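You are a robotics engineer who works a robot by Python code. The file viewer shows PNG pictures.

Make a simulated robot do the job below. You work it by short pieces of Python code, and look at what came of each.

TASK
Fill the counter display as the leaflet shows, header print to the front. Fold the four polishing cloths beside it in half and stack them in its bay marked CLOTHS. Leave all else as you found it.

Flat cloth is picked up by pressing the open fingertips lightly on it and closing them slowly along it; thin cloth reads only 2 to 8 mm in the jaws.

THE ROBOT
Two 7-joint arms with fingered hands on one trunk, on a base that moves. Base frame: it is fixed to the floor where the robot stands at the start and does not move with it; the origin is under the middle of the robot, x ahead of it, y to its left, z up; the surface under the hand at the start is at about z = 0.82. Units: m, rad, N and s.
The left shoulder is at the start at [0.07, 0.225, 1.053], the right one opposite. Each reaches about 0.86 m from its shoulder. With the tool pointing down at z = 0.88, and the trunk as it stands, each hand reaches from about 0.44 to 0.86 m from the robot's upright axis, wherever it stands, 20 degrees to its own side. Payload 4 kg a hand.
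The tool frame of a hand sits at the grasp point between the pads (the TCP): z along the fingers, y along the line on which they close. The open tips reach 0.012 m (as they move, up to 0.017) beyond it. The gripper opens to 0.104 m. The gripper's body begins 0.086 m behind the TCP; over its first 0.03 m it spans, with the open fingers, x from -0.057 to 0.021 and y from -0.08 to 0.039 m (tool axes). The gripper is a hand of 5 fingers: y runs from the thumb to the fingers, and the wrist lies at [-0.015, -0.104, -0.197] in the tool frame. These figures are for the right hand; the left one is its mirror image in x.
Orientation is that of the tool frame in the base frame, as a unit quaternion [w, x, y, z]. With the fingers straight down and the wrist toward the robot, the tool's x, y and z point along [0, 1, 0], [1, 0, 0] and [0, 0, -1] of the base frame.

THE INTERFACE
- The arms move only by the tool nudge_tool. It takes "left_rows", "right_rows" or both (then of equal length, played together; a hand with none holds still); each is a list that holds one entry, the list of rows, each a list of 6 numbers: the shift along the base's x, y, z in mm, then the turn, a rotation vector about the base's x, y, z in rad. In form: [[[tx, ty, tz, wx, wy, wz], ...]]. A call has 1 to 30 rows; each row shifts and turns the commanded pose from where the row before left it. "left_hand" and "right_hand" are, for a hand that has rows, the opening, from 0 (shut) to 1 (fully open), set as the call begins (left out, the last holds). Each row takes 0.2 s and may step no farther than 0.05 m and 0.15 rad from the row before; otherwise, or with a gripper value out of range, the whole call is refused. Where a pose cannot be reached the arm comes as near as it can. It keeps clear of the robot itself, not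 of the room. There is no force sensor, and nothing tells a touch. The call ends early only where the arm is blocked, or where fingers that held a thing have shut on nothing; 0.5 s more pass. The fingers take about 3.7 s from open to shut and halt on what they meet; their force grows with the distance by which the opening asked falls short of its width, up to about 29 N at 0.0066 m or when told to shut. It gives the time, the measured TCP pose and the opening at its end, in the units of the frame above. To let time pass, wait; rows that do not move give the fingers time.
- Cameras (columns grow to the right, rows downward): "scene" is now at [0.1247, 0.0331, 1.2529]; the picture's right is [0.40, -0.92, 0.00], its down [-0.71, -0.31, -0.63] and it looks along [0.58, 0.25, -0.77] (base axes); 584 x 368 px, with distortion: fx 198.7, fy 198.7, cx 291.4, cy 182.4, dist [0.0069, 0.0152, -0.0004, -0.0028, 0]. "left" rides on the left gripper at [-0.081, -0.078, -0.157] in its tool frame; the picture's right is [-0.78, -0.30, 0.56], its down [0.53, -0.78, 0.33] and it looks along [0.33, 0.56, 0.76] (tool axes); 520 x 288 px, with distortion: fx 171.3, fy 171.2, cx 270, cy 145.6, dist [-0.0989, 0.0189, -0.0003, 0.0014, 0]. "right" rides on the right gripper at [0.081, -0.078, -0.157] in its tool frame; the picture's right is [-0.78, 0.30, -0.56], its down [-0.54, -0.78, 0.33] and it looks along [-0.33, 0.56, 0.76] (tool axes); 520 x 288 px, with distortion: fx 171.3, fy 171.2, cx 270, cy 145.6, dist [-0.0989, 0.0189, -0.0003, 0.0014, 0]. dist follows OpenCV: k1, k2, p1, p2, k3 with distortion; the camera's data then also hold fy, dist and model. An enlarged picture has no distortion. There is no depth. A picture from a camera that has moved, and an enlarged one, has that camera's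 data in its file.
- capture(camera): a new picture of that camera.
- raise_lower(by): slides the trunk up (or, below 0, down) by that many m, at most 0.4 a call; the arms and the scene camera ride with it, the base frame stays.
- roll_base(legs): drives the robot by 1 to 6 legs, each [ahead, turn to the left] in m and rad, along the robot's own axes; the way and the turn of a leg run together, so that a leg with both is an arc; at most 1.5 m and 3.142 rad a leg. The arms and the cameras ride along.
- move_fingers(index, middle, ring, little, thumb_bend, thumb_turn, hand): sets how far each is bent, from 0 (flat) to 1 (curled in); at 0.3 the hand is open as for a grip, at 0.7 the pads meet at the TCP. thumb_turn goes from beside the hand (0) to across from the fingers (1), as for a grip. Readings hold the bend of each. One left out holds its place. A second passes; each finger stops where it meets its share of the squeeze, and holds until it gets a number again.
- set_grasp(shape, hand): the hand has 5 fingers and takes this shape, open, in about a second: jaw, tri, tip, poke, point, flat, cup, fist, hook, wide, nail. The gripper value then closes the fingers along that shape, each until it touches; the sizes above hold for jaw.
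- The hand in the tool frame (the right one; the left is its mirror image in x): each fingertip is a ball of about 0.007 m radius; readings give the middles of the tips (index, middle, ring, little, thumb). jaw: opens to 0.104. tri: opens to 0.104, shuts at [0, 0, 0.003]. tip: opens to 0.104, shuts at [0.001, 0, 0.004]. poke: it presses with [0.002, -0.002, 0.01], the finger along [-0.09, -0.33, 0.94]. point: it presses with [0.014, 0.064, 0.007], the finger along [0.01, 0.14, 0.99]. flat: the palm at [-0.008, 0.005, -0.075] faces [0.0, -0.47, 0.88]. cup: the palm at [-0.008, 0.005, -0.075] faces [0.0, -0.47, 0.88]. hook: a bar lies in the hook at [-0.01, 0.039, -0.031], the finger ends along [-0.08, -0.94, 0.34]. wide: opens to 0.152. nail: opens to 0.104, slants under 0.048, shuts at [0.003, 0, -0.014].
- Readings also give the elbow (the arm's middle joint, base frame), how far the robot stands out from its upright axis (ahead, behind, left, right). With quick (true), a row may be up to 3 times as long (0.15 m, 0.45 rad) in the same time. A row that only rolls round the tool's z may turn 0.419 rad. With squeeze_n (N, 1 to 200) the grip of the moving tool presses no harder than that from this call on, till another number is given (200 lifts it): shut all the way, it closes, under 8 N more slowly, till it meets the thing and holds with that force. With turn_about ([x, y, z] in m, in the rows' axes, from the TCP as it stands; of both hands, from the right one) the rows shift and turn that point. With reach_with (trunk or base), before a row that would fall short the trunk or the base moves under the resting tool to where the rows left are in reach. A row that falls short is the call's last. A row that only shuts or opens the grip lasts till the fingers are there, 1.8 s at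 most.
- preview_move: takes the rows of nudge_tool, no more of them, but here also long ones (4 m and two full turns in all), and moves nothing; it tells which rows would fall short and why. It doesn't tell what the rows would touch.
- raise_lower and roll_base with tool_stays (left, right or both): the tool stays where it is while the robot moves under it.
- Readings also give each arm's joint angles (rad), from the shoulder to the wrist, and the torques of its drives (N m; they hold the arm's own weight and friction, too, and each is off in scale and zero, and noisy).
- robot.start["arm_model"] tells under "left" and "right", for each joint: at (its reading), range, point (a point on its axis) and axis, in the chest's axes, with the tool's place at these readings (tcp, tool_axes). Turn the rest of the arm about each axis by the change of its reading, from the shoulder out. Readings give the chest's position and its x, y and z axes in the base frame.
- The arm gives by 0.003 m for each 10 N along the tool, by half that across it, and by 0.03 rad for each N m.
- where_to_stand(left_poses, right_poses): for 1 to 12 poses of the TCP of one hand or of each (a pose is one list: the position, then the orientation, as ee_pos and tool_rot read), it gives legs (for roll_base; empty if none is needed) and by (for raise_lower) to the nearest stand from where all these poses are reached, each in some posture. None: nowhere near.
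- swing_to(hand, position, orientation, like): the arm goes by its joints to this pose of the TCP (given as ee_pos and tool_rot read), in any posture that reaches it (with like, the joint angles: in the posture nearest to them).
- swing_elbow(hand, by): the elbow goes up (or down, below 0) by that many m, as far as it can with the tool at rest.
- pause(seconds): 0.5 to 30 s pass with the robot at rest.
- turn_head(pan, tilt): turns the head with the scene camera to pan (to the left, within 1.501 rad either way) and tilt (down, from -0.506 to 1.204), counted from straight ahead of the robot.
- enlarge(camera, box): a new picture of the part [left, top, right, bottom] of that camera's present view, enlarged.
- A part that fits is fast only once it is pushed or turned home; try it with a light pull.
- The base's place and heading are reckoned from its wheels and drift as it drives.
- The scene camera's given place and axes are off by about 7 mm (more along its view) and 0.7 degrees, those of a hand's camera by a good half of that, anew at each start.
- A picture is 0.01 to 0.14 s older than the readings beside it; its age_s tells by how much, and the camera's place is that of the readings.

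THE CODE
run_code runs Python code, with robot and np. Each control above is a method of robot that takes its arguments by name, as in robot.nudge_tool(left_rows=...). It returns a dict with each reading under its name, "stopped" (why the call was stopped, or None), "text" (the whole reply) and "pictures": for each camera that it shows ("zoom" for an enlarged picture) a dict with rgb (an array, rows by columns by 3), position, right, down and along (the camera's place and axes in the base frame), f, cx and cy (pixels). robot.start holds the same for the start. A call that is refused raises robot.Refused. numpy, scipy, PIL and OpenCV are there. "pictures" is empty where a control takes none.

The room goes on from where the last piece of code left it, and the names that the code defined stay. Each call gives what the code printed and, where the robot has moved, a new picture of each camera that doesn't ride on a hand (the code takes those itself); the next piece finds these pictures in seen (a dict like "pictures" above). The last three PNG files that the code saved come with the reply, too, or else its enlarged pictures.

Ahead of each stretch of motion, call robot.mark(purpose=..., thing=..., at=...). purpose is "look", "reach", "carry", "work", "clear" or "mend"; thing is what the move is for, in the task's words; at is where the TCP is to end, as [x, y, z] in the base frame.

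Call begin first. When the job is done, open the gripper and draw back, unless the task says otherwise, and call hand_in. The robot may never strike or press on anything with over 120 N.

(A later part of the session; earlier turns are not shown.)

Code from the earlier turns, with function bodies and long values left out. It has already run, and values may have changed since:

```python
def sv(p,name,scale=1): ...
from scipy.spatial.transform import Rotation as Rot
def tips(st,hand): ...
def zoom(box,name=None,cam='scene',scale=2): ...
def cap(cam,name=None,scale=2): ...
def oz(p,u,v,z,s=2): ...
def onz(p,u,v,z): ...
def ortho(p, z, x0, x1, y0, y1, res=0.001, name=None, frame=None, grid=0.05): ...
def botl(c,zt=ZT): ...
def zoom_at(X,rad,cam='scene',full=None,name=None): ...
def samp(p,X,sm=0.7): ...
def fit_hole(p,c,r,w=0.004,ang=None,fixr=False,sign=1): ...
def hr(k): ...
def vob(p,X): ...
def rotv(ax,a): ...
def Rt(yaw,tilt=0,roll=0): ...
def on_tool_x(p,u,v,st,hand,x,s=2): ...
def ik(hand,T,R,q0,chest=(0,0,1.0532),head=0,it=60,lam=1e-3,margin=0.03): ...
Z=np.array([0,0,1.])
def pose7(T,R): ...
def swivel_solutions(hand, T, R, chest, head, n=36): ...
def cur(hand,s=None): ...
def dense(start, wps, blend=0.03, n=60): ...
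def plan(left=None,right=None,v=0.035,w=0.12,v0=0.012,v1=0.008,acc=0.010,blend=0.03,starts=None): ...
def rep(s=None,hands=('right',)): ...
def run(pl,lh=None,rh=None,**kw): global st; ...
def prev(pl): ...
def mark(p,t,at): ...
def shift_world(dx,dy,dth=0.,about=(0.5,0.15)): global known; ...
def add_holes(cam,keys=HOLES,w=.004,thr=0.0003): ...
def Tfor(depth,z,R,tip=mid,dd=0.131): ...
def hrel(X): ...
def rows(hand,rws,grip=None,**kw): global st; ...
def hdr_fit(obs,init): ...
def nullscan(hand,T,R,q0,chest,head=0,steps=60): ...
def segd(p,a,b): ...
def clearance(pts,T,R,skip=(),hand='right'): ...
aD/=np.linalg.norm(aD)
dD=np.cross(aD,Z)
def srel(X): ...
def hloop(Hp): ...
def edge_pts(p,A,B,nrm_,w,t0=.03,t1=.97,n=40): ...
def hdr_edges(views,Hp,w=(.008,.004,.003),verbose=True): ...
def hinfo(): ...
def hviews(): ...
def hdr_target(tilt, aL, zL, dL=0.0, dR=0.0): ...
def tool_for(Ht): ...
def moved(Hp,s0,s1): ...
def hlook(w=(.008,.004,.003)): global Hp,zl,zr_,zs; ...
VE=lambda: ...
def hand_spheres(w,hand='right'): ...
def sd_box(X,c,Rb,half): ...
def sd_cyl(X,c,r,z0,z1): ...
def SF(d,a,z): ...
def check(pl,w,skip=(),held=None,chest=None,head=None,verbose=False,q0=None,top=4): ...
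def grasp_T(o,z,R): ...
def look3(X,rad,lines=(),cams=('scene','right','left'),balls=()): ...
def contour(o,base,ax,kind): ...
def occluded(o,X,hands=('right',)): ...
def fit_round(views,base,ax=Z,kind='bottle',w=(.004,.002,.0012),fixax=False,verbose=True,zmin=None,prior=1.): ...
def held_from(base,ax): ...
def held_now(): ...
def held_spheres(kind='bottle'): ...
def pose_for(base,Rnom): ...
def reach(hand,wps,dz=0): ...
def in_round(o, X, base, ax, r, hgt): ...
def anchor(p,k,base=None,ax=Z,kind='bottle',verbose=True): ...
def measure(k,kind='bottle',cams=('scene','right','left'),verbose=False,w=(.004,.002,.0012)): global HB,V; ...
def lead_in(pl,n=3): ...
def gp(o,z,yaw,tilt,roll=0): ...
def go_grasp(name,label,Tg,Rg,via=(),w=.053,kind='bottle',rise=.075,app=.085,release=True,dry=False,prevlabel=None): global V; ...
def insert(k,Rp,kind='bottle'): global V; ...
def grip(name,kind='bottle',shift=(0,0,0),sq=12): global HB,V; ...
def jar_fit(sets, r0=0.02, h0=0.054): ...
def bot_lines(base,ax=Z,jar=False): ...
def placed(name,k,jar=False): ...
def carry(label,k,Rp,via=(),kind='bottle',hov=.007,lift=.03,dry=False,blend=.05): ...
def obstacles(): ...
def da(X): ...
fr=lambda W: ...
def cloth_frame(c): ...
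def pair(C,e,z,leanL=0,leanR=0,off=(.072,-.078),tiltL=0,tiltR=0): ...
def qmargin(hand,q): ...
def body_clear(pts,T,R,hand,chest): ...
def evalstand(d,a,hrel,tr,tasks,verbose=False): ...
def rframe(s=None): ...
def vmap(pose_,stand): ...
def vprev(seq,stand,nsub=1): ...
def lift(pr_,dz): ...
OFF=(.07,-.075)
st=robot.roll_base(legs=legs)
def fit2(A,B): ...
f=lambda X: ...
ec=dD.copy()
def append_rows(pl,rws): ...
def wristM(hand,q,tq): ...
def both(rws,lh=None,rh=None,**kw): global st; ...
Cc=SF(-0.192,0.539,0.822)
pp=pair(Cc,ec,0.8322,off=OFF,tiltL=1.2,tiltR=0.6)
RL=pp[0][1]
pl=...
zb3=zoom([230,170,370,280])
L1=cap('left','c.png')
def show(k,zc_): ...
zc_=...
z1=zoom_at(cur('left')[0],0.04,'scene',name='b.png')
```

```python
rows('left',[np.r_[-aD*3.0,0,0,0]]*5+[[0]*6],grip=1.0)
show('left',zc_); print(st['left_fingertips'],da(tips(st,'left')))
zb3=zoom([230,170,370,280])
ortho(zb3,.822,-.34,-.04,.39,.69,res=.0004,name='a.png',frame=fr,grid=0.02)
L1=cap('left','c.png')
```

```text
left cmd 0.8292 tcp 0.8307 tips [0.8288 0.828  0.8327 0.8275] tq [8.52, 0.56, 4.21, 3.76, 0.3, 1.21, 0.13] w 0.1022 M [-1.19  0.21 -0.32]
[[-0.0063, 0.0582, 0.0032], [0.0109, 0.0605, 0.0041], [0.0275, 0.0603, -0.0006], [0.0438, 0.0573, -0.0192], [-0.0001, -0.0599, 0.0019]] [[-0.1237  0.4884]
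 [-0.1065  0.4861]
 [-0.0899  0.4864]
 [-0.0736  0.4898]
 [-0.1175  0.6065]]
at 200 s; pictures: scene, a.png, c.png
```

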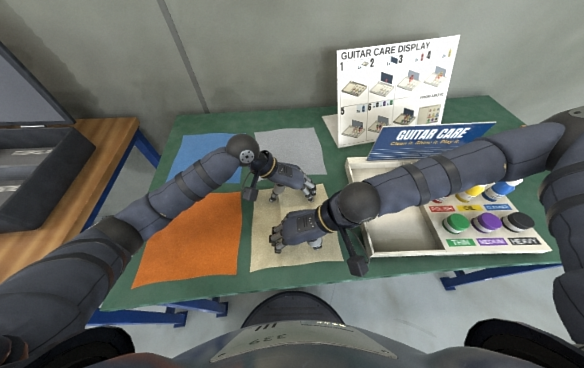

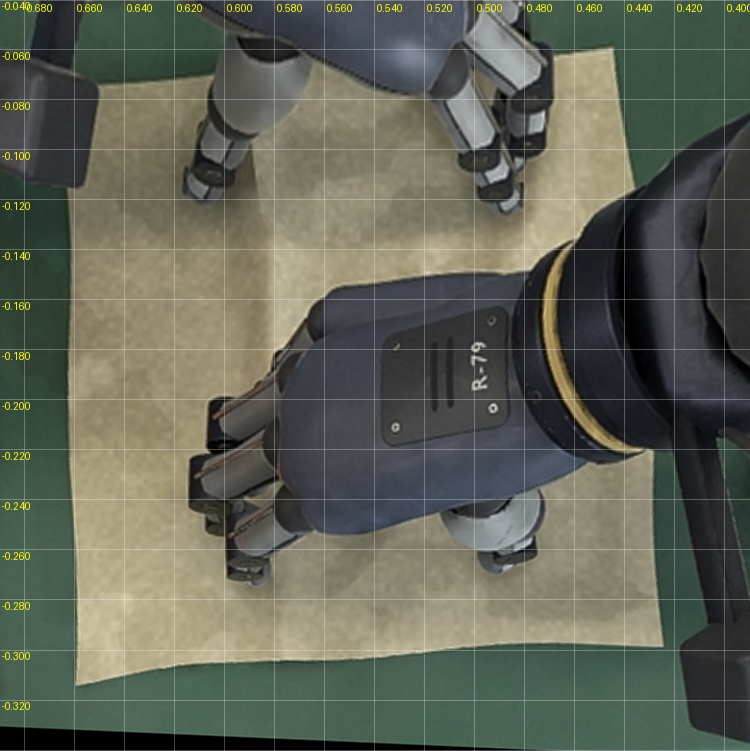

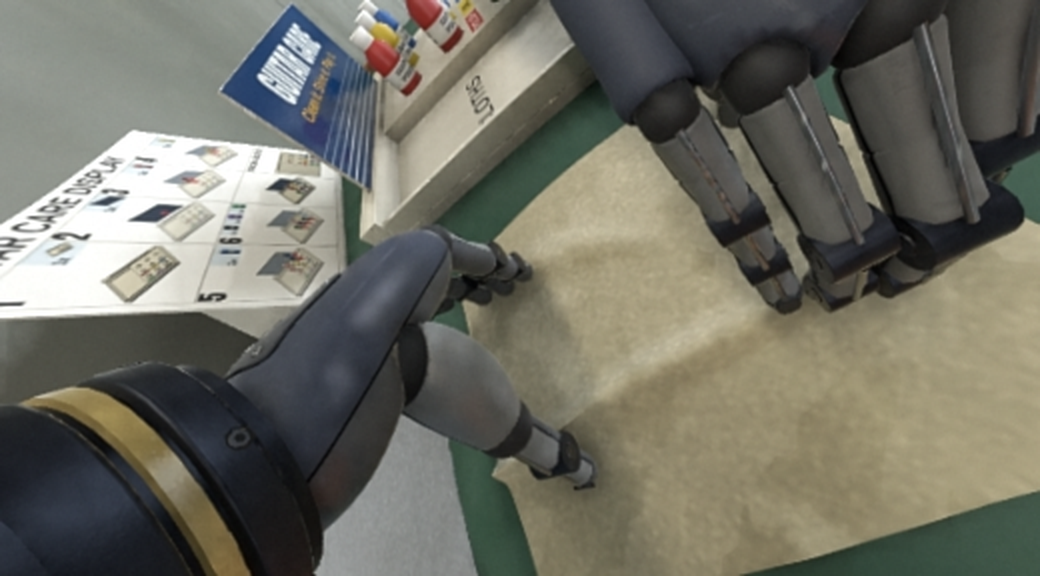

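```python
TL,RL=cur('left')
Rn=pair(Cc,ec,0.83,off=OFF,tiltL=-2.0)[0][1]
rv=Rot.from_matrix(Rn@pp[0][1].T).as_rotvec()
rows('left',[np.r_[0,0,0.65,rv/2]]*2); zc_+=0.0013
show('left',zc_)
rows('left',[np.r_[-aD*2.5,0,0,0]]*6)
show('left',zc_); print(st['left_fingertips'],da(tips(st,'left')))
zb3=zoom([230,170,370,280])
ortho(zb3,.822,-.34,-.04,.39,.69,res=.0004,name='a.png',frame=fr,grid=0.02)
z3=zoom_at(tips(st,'left')[0],0.03,'scene',name='b.png')
L1=cap('left','c.png')
```

```text
left cmd 0.8305 tcp 0.8327 tips [0.828  0.8281 0.8319 0.8318] tq [7.93, 1.44, 3.98, 3.34, -0.07, 0.23, 0.12] w 0.0967 M [-0.16  0.08 -0.21]
left cmd 0.8305 tcp 0.8338 tips [0.8292 0.8277 0.8332 0.8327] tq [7.79, -0.52, 3.67, 3.34, 0.14, 1.08, 0.11] w 0.1022 M [-1.02  0.23 -0.31]
[[-0.0063, 0.0582, 0.0032], [0.0111, 0.058, 0.0048], [0.0275, 0.0603, -0.0006], [0.0438, 0.0573, -0.0192], [-0.0003, -0.0602, 0.0025]] [[-0.1234  0.4736]
 [-0.1059  0.4739]
 [-0.0896  0.4716]
 [-0.0734  0.4743]
 [-0.1181  0.592 ]]
at 203 s; pictures: scene, a.png, b.png, c.png
```

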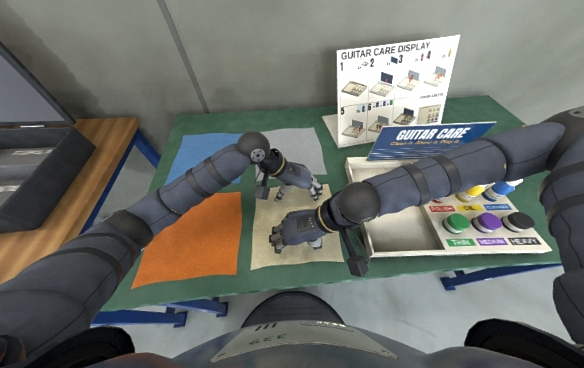

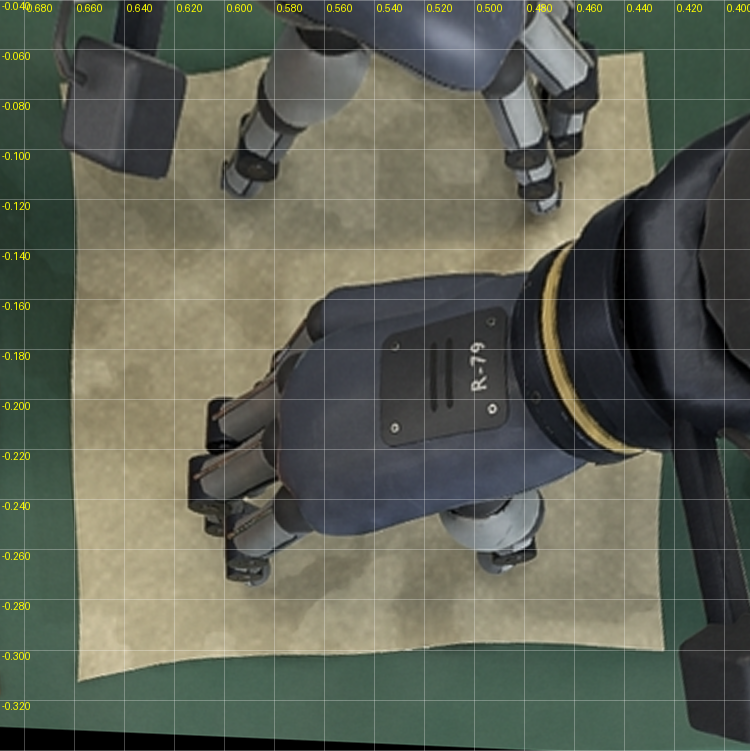

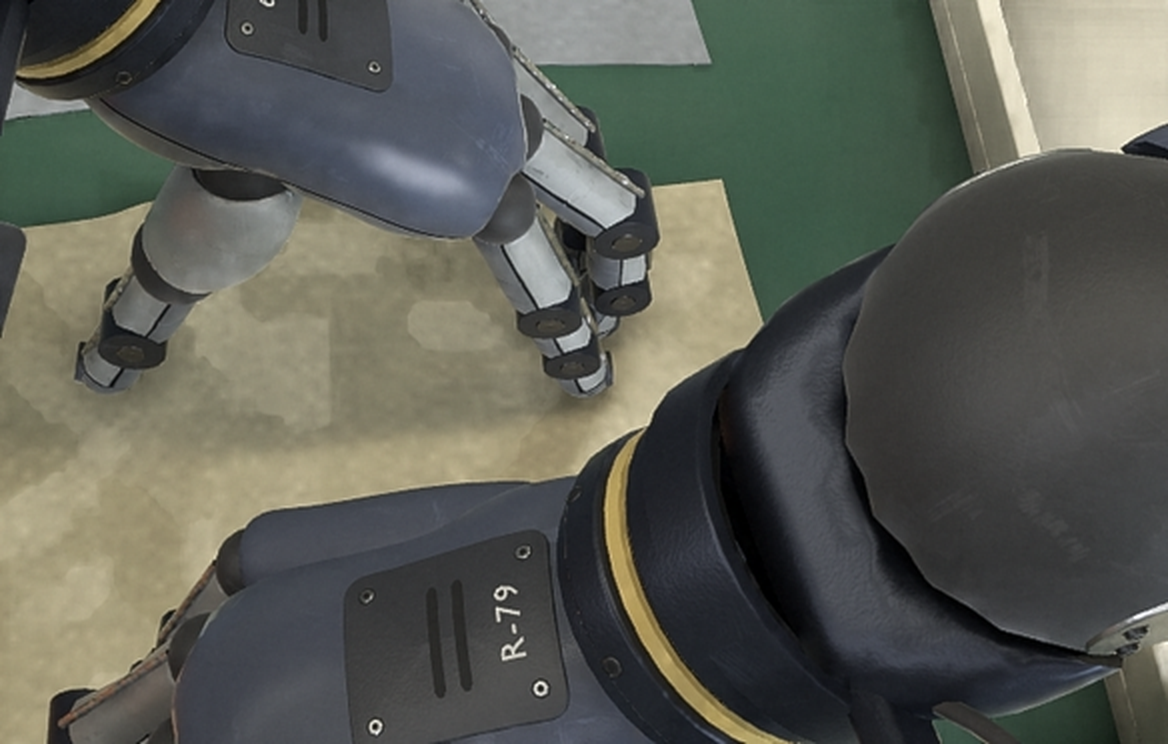

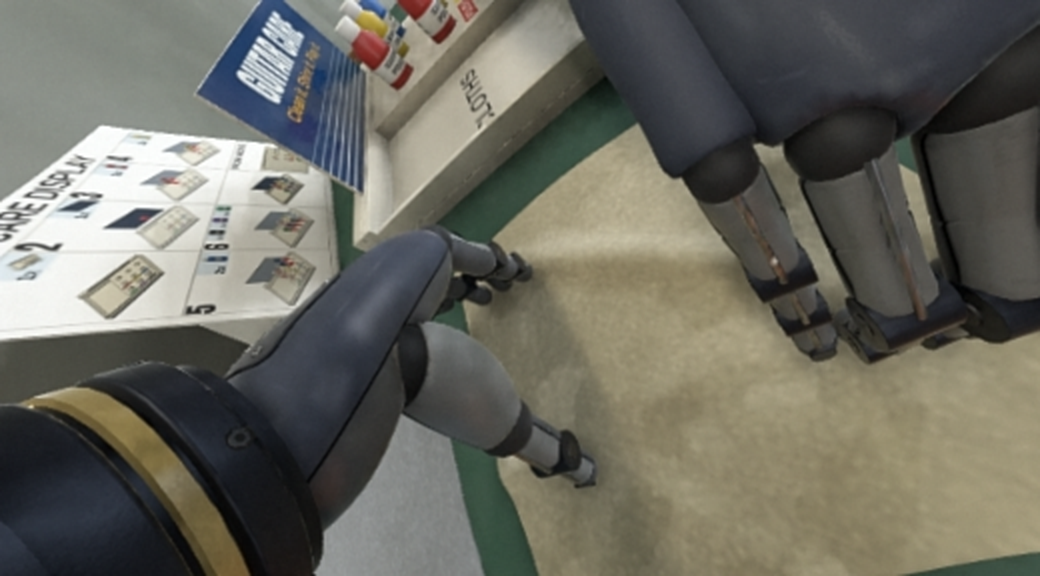

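```python
CMD={'left':(SF(-.118,.531,.8305),Rn),'right':cur('right')}
def go(pl,lh=None,rh=None,**kw):
    run(pl,lh=lh,rh=rh,**kw)
    for k,x in pl.items(): CMD[k]=cur(k) if st['stopped'] else (x['T'][-1].copy(),x['R'][-1].copy())
def mk(left=None,right=None,**kw): return plan(left=left,right=right,starts=CMD,**kw)
def hold(n,hands=('left','right')): return {k:dict(rows=np.zeros((n,6)),T=np.repeat(CMD[k][0][None],n+1,0),R=np.repeat(CMD[k][1][None],n+1,0)) for k in hands}
def show2():
    for k in('left','right'):
        T,R=cur(k); print(k,'w',st[k+'_grip_width'],'dz',round((T[2]-CMD[k][0][2])*1000,1),'tips z',np.round(tips(st,k)[[0,1,2,4],2],4),'a',np.round(da(tips(st,k))[[0,1,2,4],1],4),'M',np.round(wristM(k,st[k+'_joint angles'],st[k+'_joint torques']),2),'bend',st[k+'_bend'])
def views(rad=0.07):
    TLc,TRc=cur('left')[0],cur('right')[0]
    return zoom_at(np.array([TLc,TRc]),0.10,'scene',name='a.png'),zoom_at(TRc,rad,'right',name='b.png'),zoom_at(TLc,rad,'left',name='c.png')
Cc=SF(-.1865,.545,.822); ec=rotv(Z,np.radians(2.1))@dD
pp=pair(Cc,ec,0.8287,off=OFF,tiltL=-0.8,tiltR=-1.2)
mark('reach','cream polishing cloth',pp[1][0])
pl=mk(left=[(CMD['left'][0]+Z*.013,Rn),lift(pp,.015)[0],lift(pp,.005)[0]],right=[CMD['right'],lift(pp,.013)[1],lift(pp,.005)[1]],v=0.008,v0=0.006,v1=0.003,acc=0.003,blend=0.006)
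append_rows(pl,[[0,0,-2.5,0,0,0]]*2)
go(pl,lh=0.75,rh=0.75); show2()
mark('work','cream polishing cloth',pp[1][0])
go(hold(2),lh=0.42,rh=0.42,squeeze_n=15); show2(); V=views()
```

```text
left rows 8 err mm [ 0.4 -1.1  3.3] deg [-0.38 -0.29  0.1 ]
right rows 8 err mm [ 0.2 -0.   3.2] deg [ 0.34 -0.34  0.34]
left w 0.077 dz 3.3 tips z [0.8272 0.8285 0.8316 0.8299] a [0.5013 0.5016 0.5015 0.5937] M [-0.52  0.05 -0.18] bend [0.4, 0.4, 0.4, 0.4, 0.4, 0.99]
right w 0.0756 dz 3.2 tips z [0.8278 0.8279 0.8309 0.8298] a [0.5883 0.5888 0.591  0.4954] M [-0.03 -0.18 -0.2 ] bend [0.4, 0.4, 0.4, 0.4, 0.41, 0.99]
STOPPED stopped in row 2 (left hand): the held thing left the tool; the commanded pose is now the measured one
left rows 2 err mm [ 0.9 -2.1  3.7] deg [-0.83 -0.22 -0.02]
right rows 2 err mm [ 1.2 -0.   3.6] deg [ 0.66 -0.5   0.46]
left w 0.0415 dz 0.0 tips z [0.8288 0.8282 0.8311 0.8302] a [0.5154 0.521  0.5177 0.5739] M [-0.92  0.16 -0.31] bend [0.52, 0.56, 0.53, 0.53, 0.55, 1.0]
right w 0.041 dz 0.0 tips z [0.8283 0.8292 0.8326 0.8292] a [0.5715 0.5678 0.5725 0.5128] M [-0.77  0.05 -0.3 ] bend [0.53, 0.58, 0.54, 0.54, 0.54, 1.0]
at 207 s; pictures: scene, a.png, b.png, c.png
```

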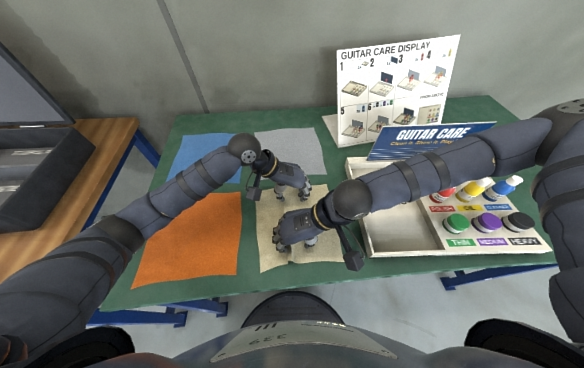

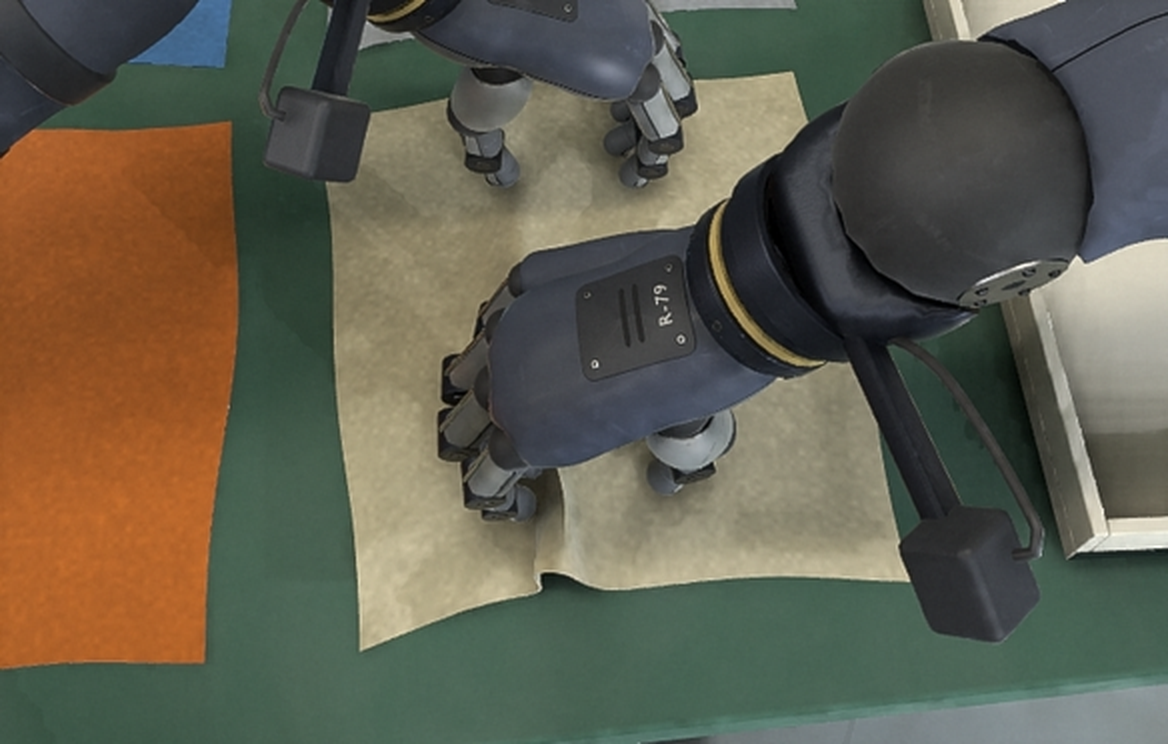

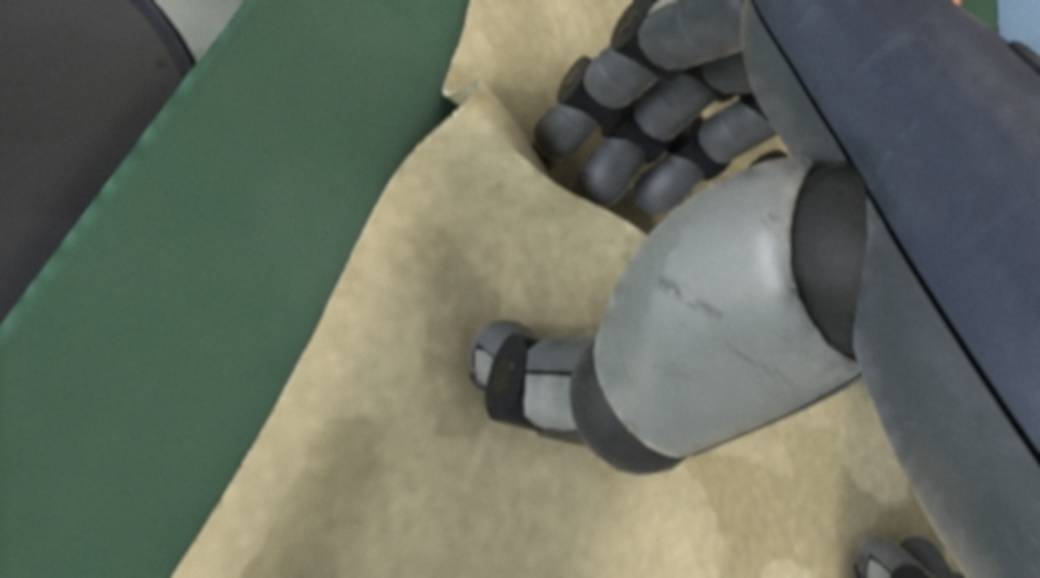

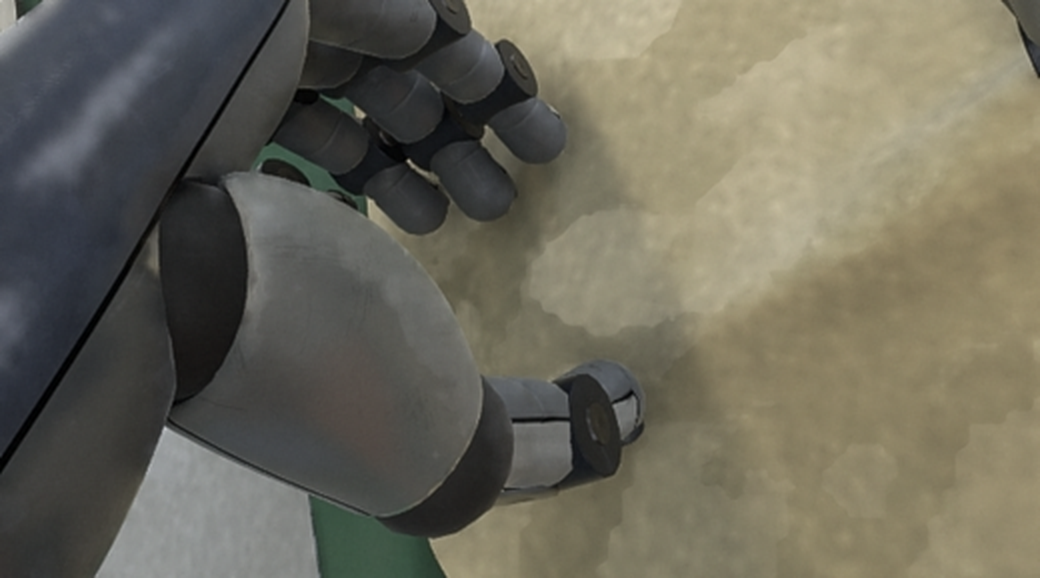

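```python
zb4=zoom([230,170,370,280])
ortho(zb4,.822,-.34,-.04,.39,.69,res=.0004,name='a.png',frame=fr,grid=0.02)
L1=cap('left','c.png'); R1=cap('right','b.png')
for u,v in((360,651),(905,581),(793,72)): print(da(oz(V[0],u,v,.822)))
rep(hands=('left','right'))
for k in('left','right'): print(k,st[k+'_fingertips'],np.degrees(np.arcsin(cur(k)[1][2,:2])))
```

```text
[[-0.3167  0.6335]]
[[-0.3009  0.4256]]
[[-0.0617  0.4337]]
left tcp [0.7349 0.5968 0.8324] w 0.0415 elbow [0.714, 0.985, 0.948] q [0.738, 0.466, -0.951, 1.861, 1.164, -1.295, -0.456]
right tcp [0.5965 0.641  0.8323] w 0.041 elbow [0.514, 0.255, 1.139] q [1.517, 0.593, -2.035, 2.285, 1.063, -0.606, 0.204]
t 206.5 stopped stopped in row 2 (left hand): the held thing left the tool; the commanded pose is now the measured one chest [0.3242, 0.749, 1.1637] base [0.3236, 0.7514, -0.357]
left [[-0.0062, 0.0303, 0.0035], [0.0112, 0.0253, 0.0043], [0.0266, 0.0292, 0.0015], [0.0413, 0.0312, -0.012], [0.0, -0.028, 0.0022]] [ 0.4534 -0.0674]
right [[0.0063, 0.0292, 0.0038], [-0.0111, 0.0247, 0.003], [-0.0269, 0.0287, -0.0004], [-0.0422, 0.0303, -0.0121], [0.0004, -0.0298, 0.0033]] [-0.2923 -0.4208]
at 207 s; pictures: a.png, c.png, b.png
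```

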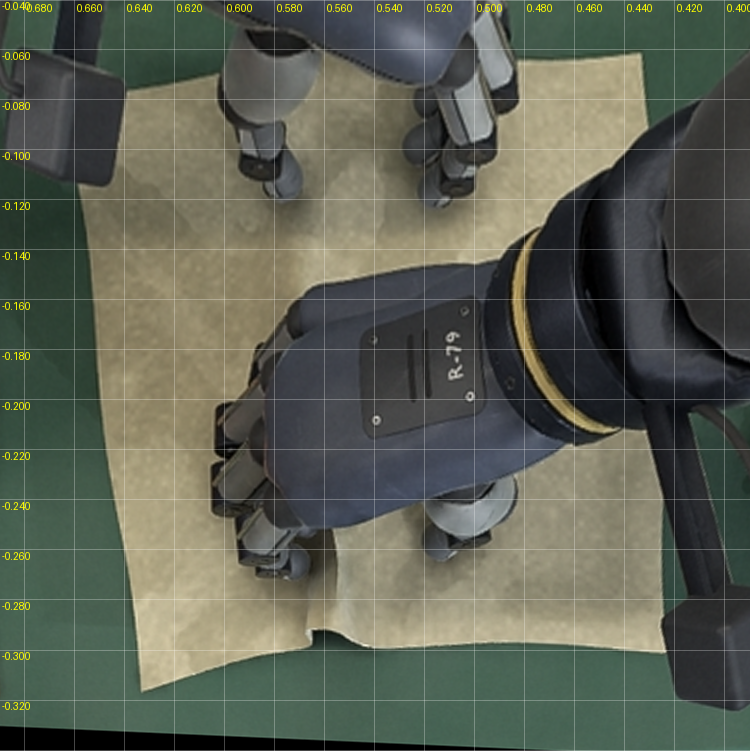

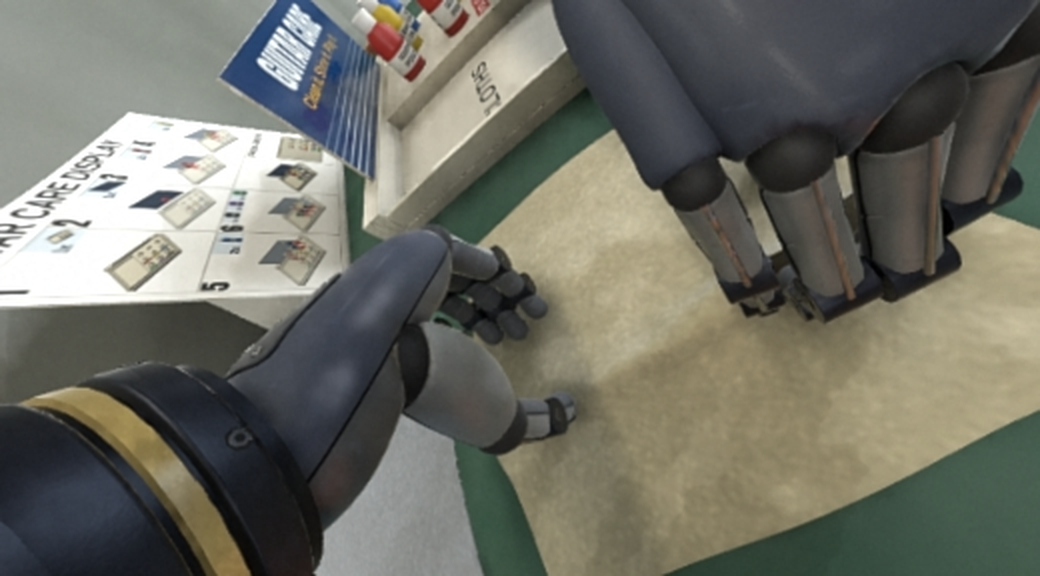

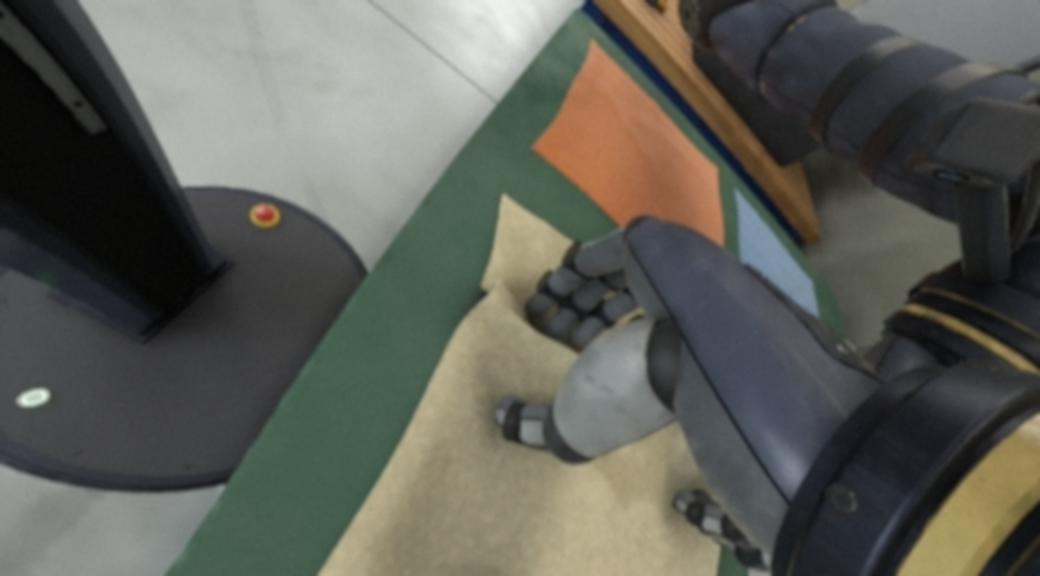

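```python
Xr=SF(-.285,.555,.83)
zs=zoom_at(Xr,0.015,'scene',name='a.png'); zr=zoom_at(Xr,0.025,'right',name='b.png')
zl=zoom_at(SF(-.08,.59,.825),0.02,'left',name='c.png')
```

```text
at 207 s; pictures: a.png, b.png, c.png
```

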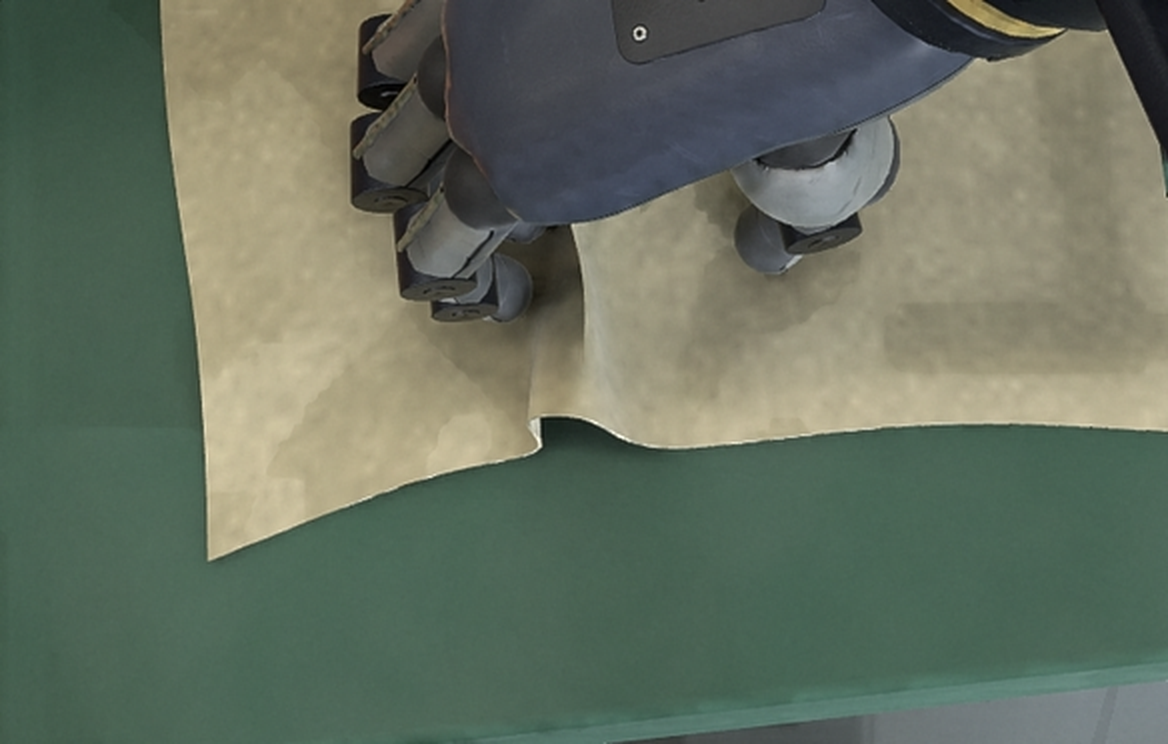

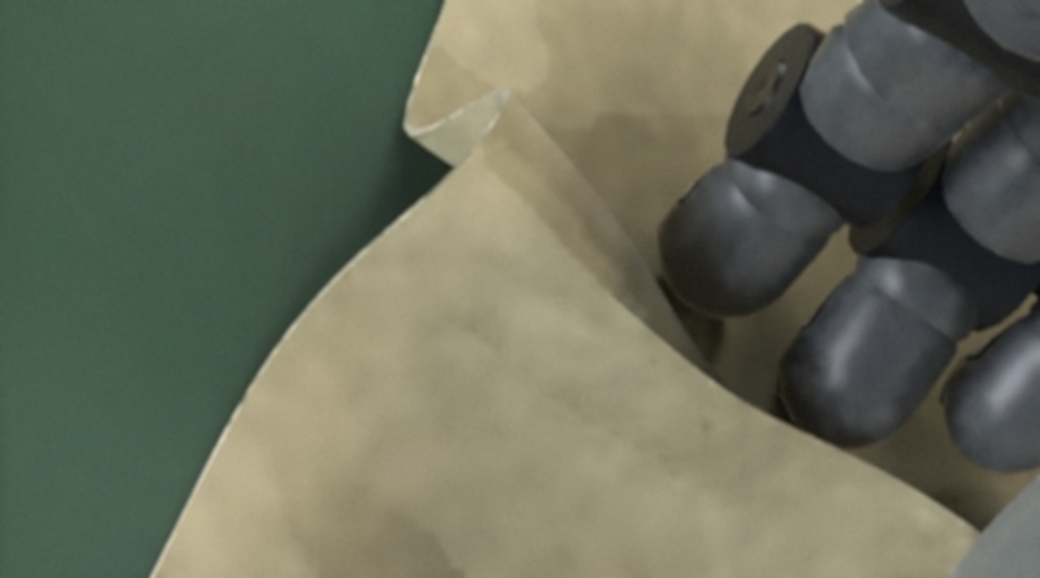

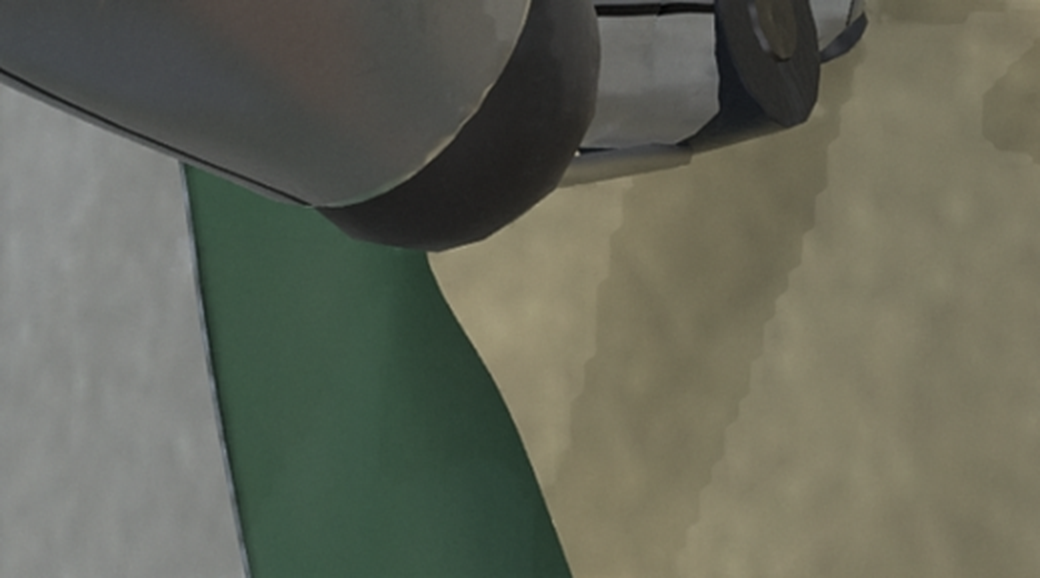

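```python
def tiltby(k,deg):
    R=CMD[k][1]; return R@rotv([1,0,0],-np.radians(deg))
for k in CMD: print(k,np.degrees(np.arcsin(tiltby(k,1)[2,1]))-np.degrees(np.arcsin(CMD[k][1][2,1])))
TL=CMD['left'][0]-Z*.004; TR=CMD['right'][0]-Z*.004; RL=tiltby('left',-1.0); RR=tiltby('right',3.2)
mark('work','cream polishing cloth',TR)
go(mk(left=[(TL,RL)],right=[(TR,RR)],v=0.004,v0=0.004,v1=0.004,w=0.03)); show2()
lc=np.cross(Z,ec)
pl=mk(left=[(TL+lc*.009,RL)],right=[(TR+lc*.009,RR)],v=0.0026,v0=0.0026,v1=0.0026)
go(pl,lh=0.23,rh=0.23); show2(); V=views()
zb4=zoom([230,170,370,280]); ortho(zb4,.822,-.34,-.04,.39,.69,res=.0004,name='a.png',frame=fr,grid=0.02)
```

```text
left 0.9999686811508893
right 0.9999869889624812
left rows 2 err mm [-0.8 -0.9  3.7] deg [-0.67 -0.1  -0.01]
right rows 2 err mm [-1.1  1.6  4.6] deg [-0.4   0.17 -0.01]
left w 0.0425 dz 3.7 tips z [0.8283 0.8283 0.8307 0.8298] a [0.5167 0.5178 0.5166 0.5744] M [-0.37  0.02 -0.12] bend [0.54, 0.54, 0.53, 0.53, 0.54, 1.0]
right w 0.0439 dz 4.6 tips z [0.8303 0.8296 0.8346 0.8286] a [0.5728 0.5729 0.5736 0.514 ] M [-0.18 -0.17 -0.31] bend [0.53, 0.53, 0.54, 0.54, 0.53, 1.0]
left rows 4 err mm [-2.  -1.8  2.1] deg [-0.2  -0.05 -0.01]
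right rows 4 err mm [-1.  -1.3  2.9] deg [-0.93  0.48 -0.12]
left w 0.0269 dz 2.1 tips z [0.8283 0.8284 0.8294 0.8336] a [0.5342 0.5353 0.5356 0.5564] M [ 0.31  0.11 -0.17] bend [0.64, 0.64, 0.62, 0.61, 0.85, 1.0]
right w 0.0271 dz 2.9 tips z [0.8295 0.8288 0.8323 0.8295] a [0.5605 0.5653 0.5664 0.5327] M [-1.02  0.12 -0.63] bend [0.7, 0.65, 0.65, 0.64, 0.58, 1.0]
at 209 s; pictures: scene, b.png, c.png, a.png
```

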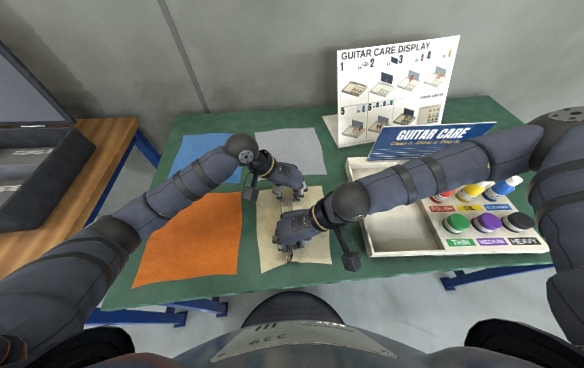

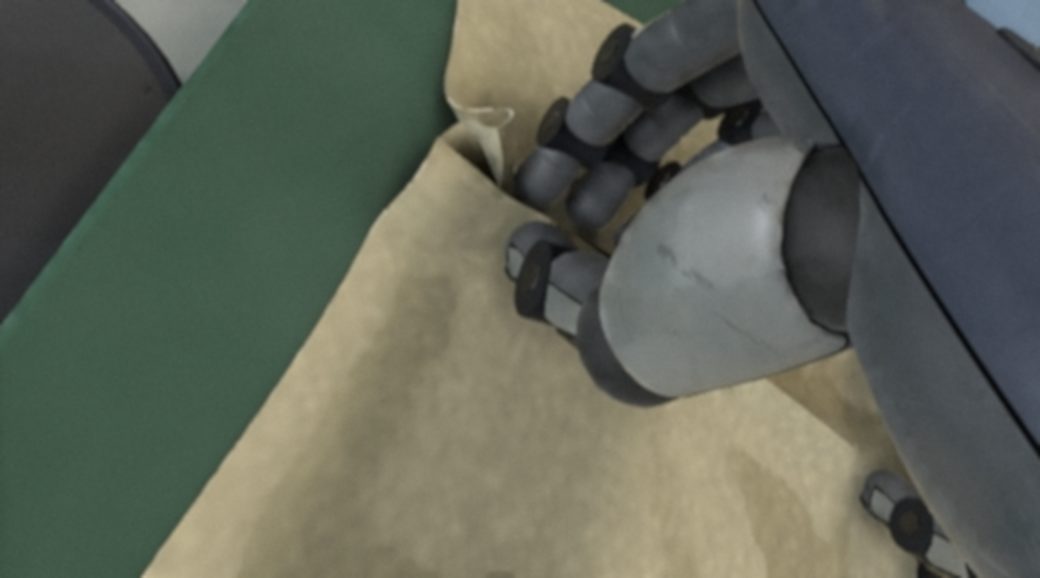

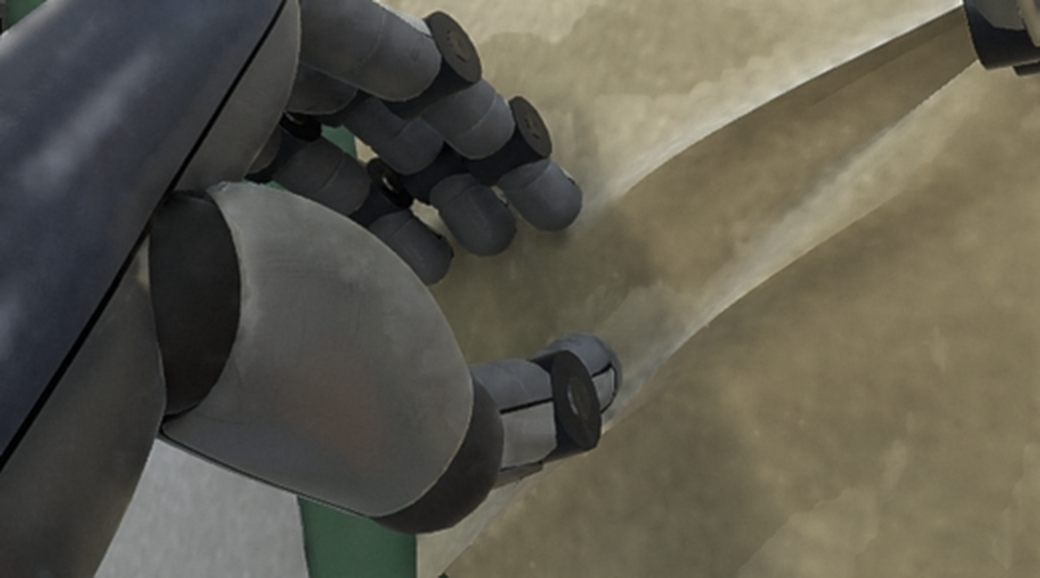

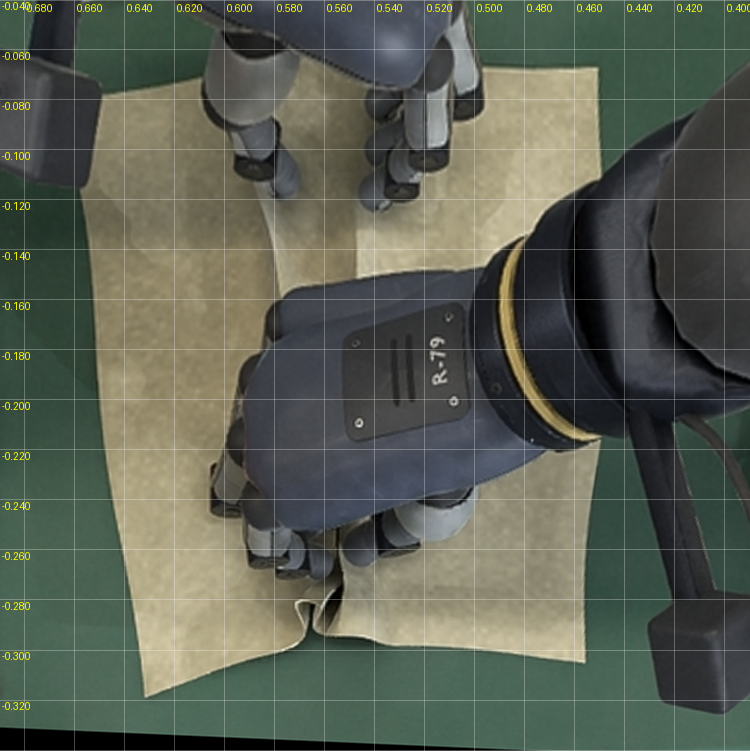

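```python
st=robot.pause(seconds=0.5); show2()
for k in('left','right'): print(k,st[k+'_fingertips'])
zs=zoom_at(cur('left')[0],0.03,'scene',name='a.png'); zs=zoom_at(cur('right')[0],0.03,'scene',name='b.png'); zl=zoom_at(cur('left')[0],0.04,'left',name='c.png')
```

```text
left w 0.0235 dz 4.0 tips z [0.8277 0.8276 0.8326 0.8294] a [0.5386 0.5377 0.537  0.5758] M [-0.93  0.26 -0.32] bend [0.63, 0.61, 0.61, 0.61, 0.6, 1.0]
right w 0.0108 dz 2.9 tips z [0.8274 0.8282 0.8323 0.8296] a [0.5627 0.5653 0.5601 0.5446] M [ 0.1  -0.   -0.44] bend [0.7, 0.68, 0.71, 0.71, 0.64, 1.0]
left [[-0.0065, 0.0169, 0.0043], [0.0111, 0.0185, 0.0046], [0.027, 0.0197, -0.0002], [0.043, 0.0219, -0.0116], [0.0, -0.0201, 0.0034]]
right [[0.0055, 0.0079, 0.0042], [-0.0118, 0.0097, 0.0035], [-0.0265, 0.0041, -0.0008], [-0.0418, 0.0069, -0.0125], [0.0011, -0.0103, 0.0011]]
at 210 s; pictures: scene, a.png, b.png, c.png
```

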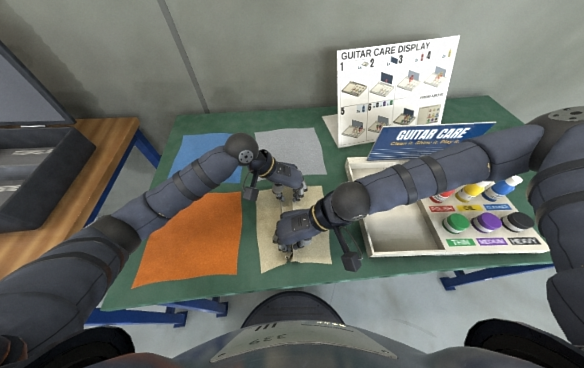

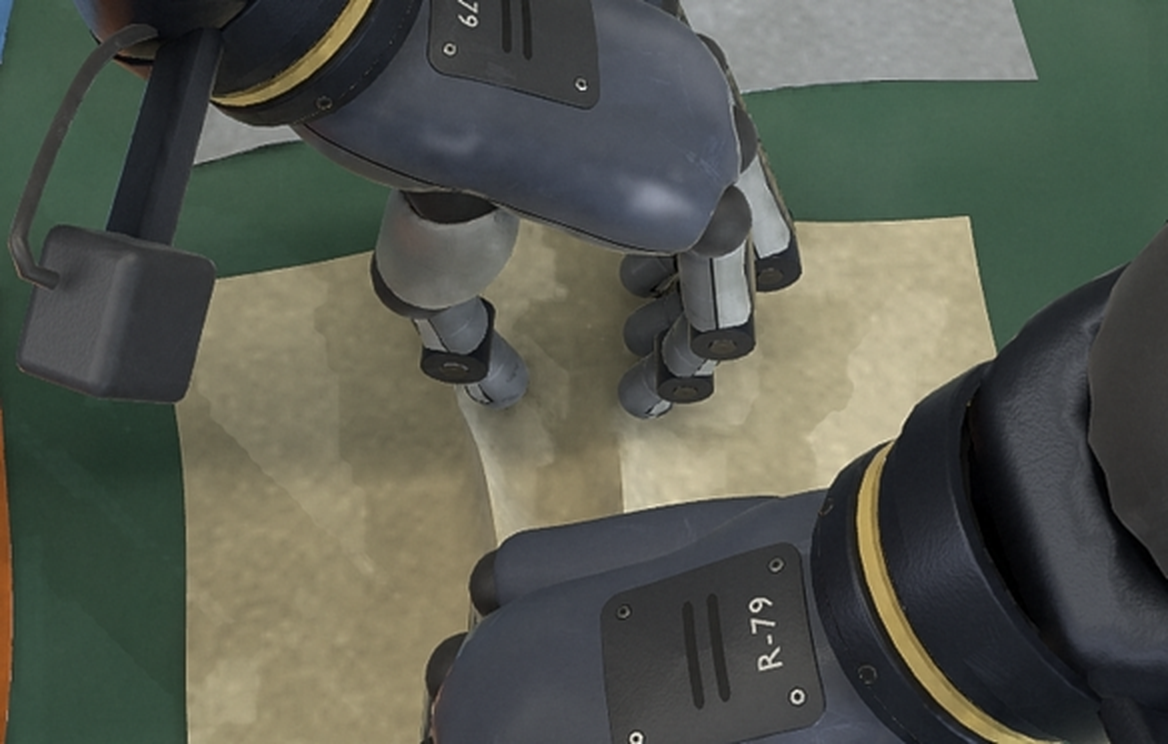

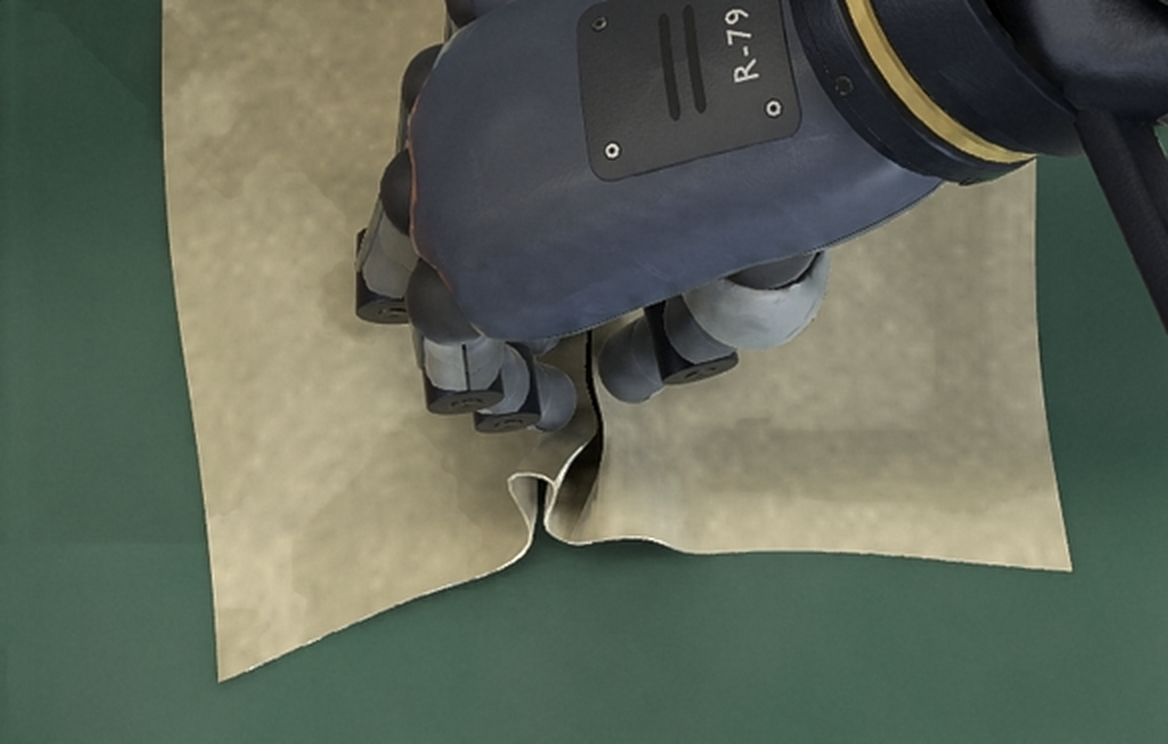

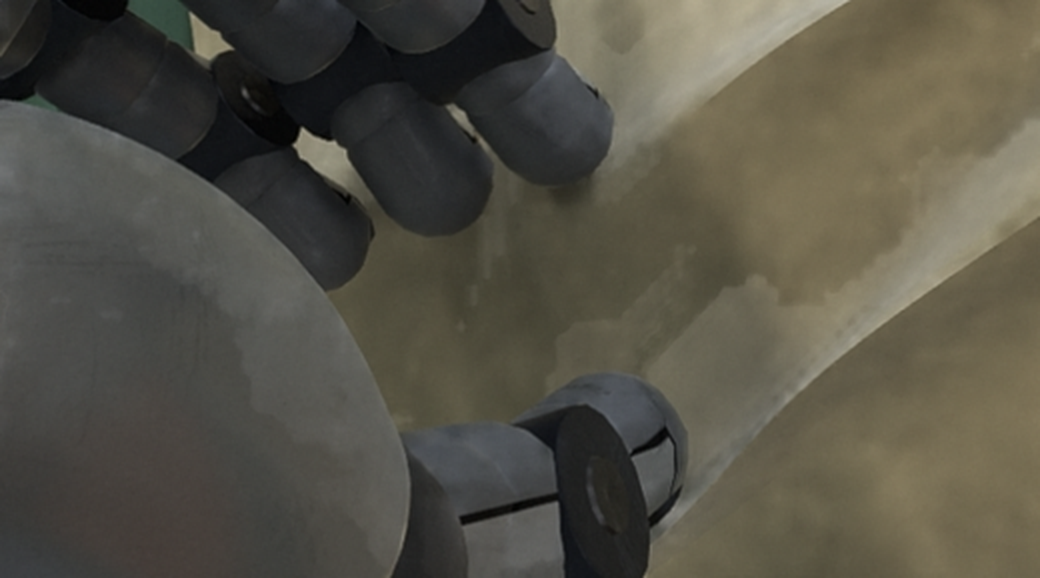

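```python
def tiltof(R): return np.degrees(np.arcsin(R[2,1]))
def settilt(k,deg): return tiltby(k,deg-tiltof(CMD[k][1]))
print({k:(tiltof(CMD[k][1]),CMD[k][0][2]) for k in CMD})
mark('mend','cream polishing cloth',CMD['left'][0]-lc*.016)
RR=settilt('right',-2.0); RL=settilt('left',-1.5)
go(mk(left=[(CMD['left'][0],RL)],right=[(CMD['right'][0],RR)],v=0.004,v0=0.004,v1=0.004,w=0.045))
pl=mk(left=[(CMD['left'][0]-lc*.016,RL)],right=[(CMD['right'][0]+lc*.008,RR)],v=0.003,v0=0.003,v1=0.003)
append_rows(pl,[[0]*6])
go(pl,lh=0.46,rh=0.27,squeeze_n=200); show2(); V=views(0.06)
zb4=zoom([230,170,370,280]); ortho(zb4,.822,-.34,-.04,.39,.69,res=.0004,name='a.png',frame=fr,grid=0.02)
```

```text
{'left': (np.float64(-1.0673656509415053), np.float64(0.8284)), 'right': (np.float64(2.779184585350117), np.float64(0.8283))}
STOPPED stopped in row 1 (left hand): the held thing left the tool; the commanded pose is now the measured one
left rows 2 err mm [0.5 0.1 4.8] deg [-0.74 -0.02 -0.01]
right rows 2 err mm [0.9 3.3 3.8] deg [ 4.66 -1.13 -0.  ]
left rows 7 err mm [-0.5 -0.6  0. ] deg [ 0.04 -0.26 -0.01]
right rows 7 err mm [-1.1 -0.9  0.1] deg [ 0.41 -0.06  0.  ]
left w 0.0456 dz 0.0 tips z [0.8289 0.8295 0.831  0.8309] a [0.5094 0.5087 0.5079 0.569 ] M [-1.02  0.3  -0.33] bend [0.53, 0.52, 0.51, 0.52, 0.52, 1.0]
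right w 0.0271 dz 0.1 tips z [0.8277 0.8277 0.8319 0.8301] a [0.5815 0.5821 0.5835 0.5392] M [-0.79  0.01 -0.33] bend [0.6, 0.6, 0.6, 0.59, 0.6, 1.0]
at 213 s; pictures: scene, b.png, c.png, a.png
```

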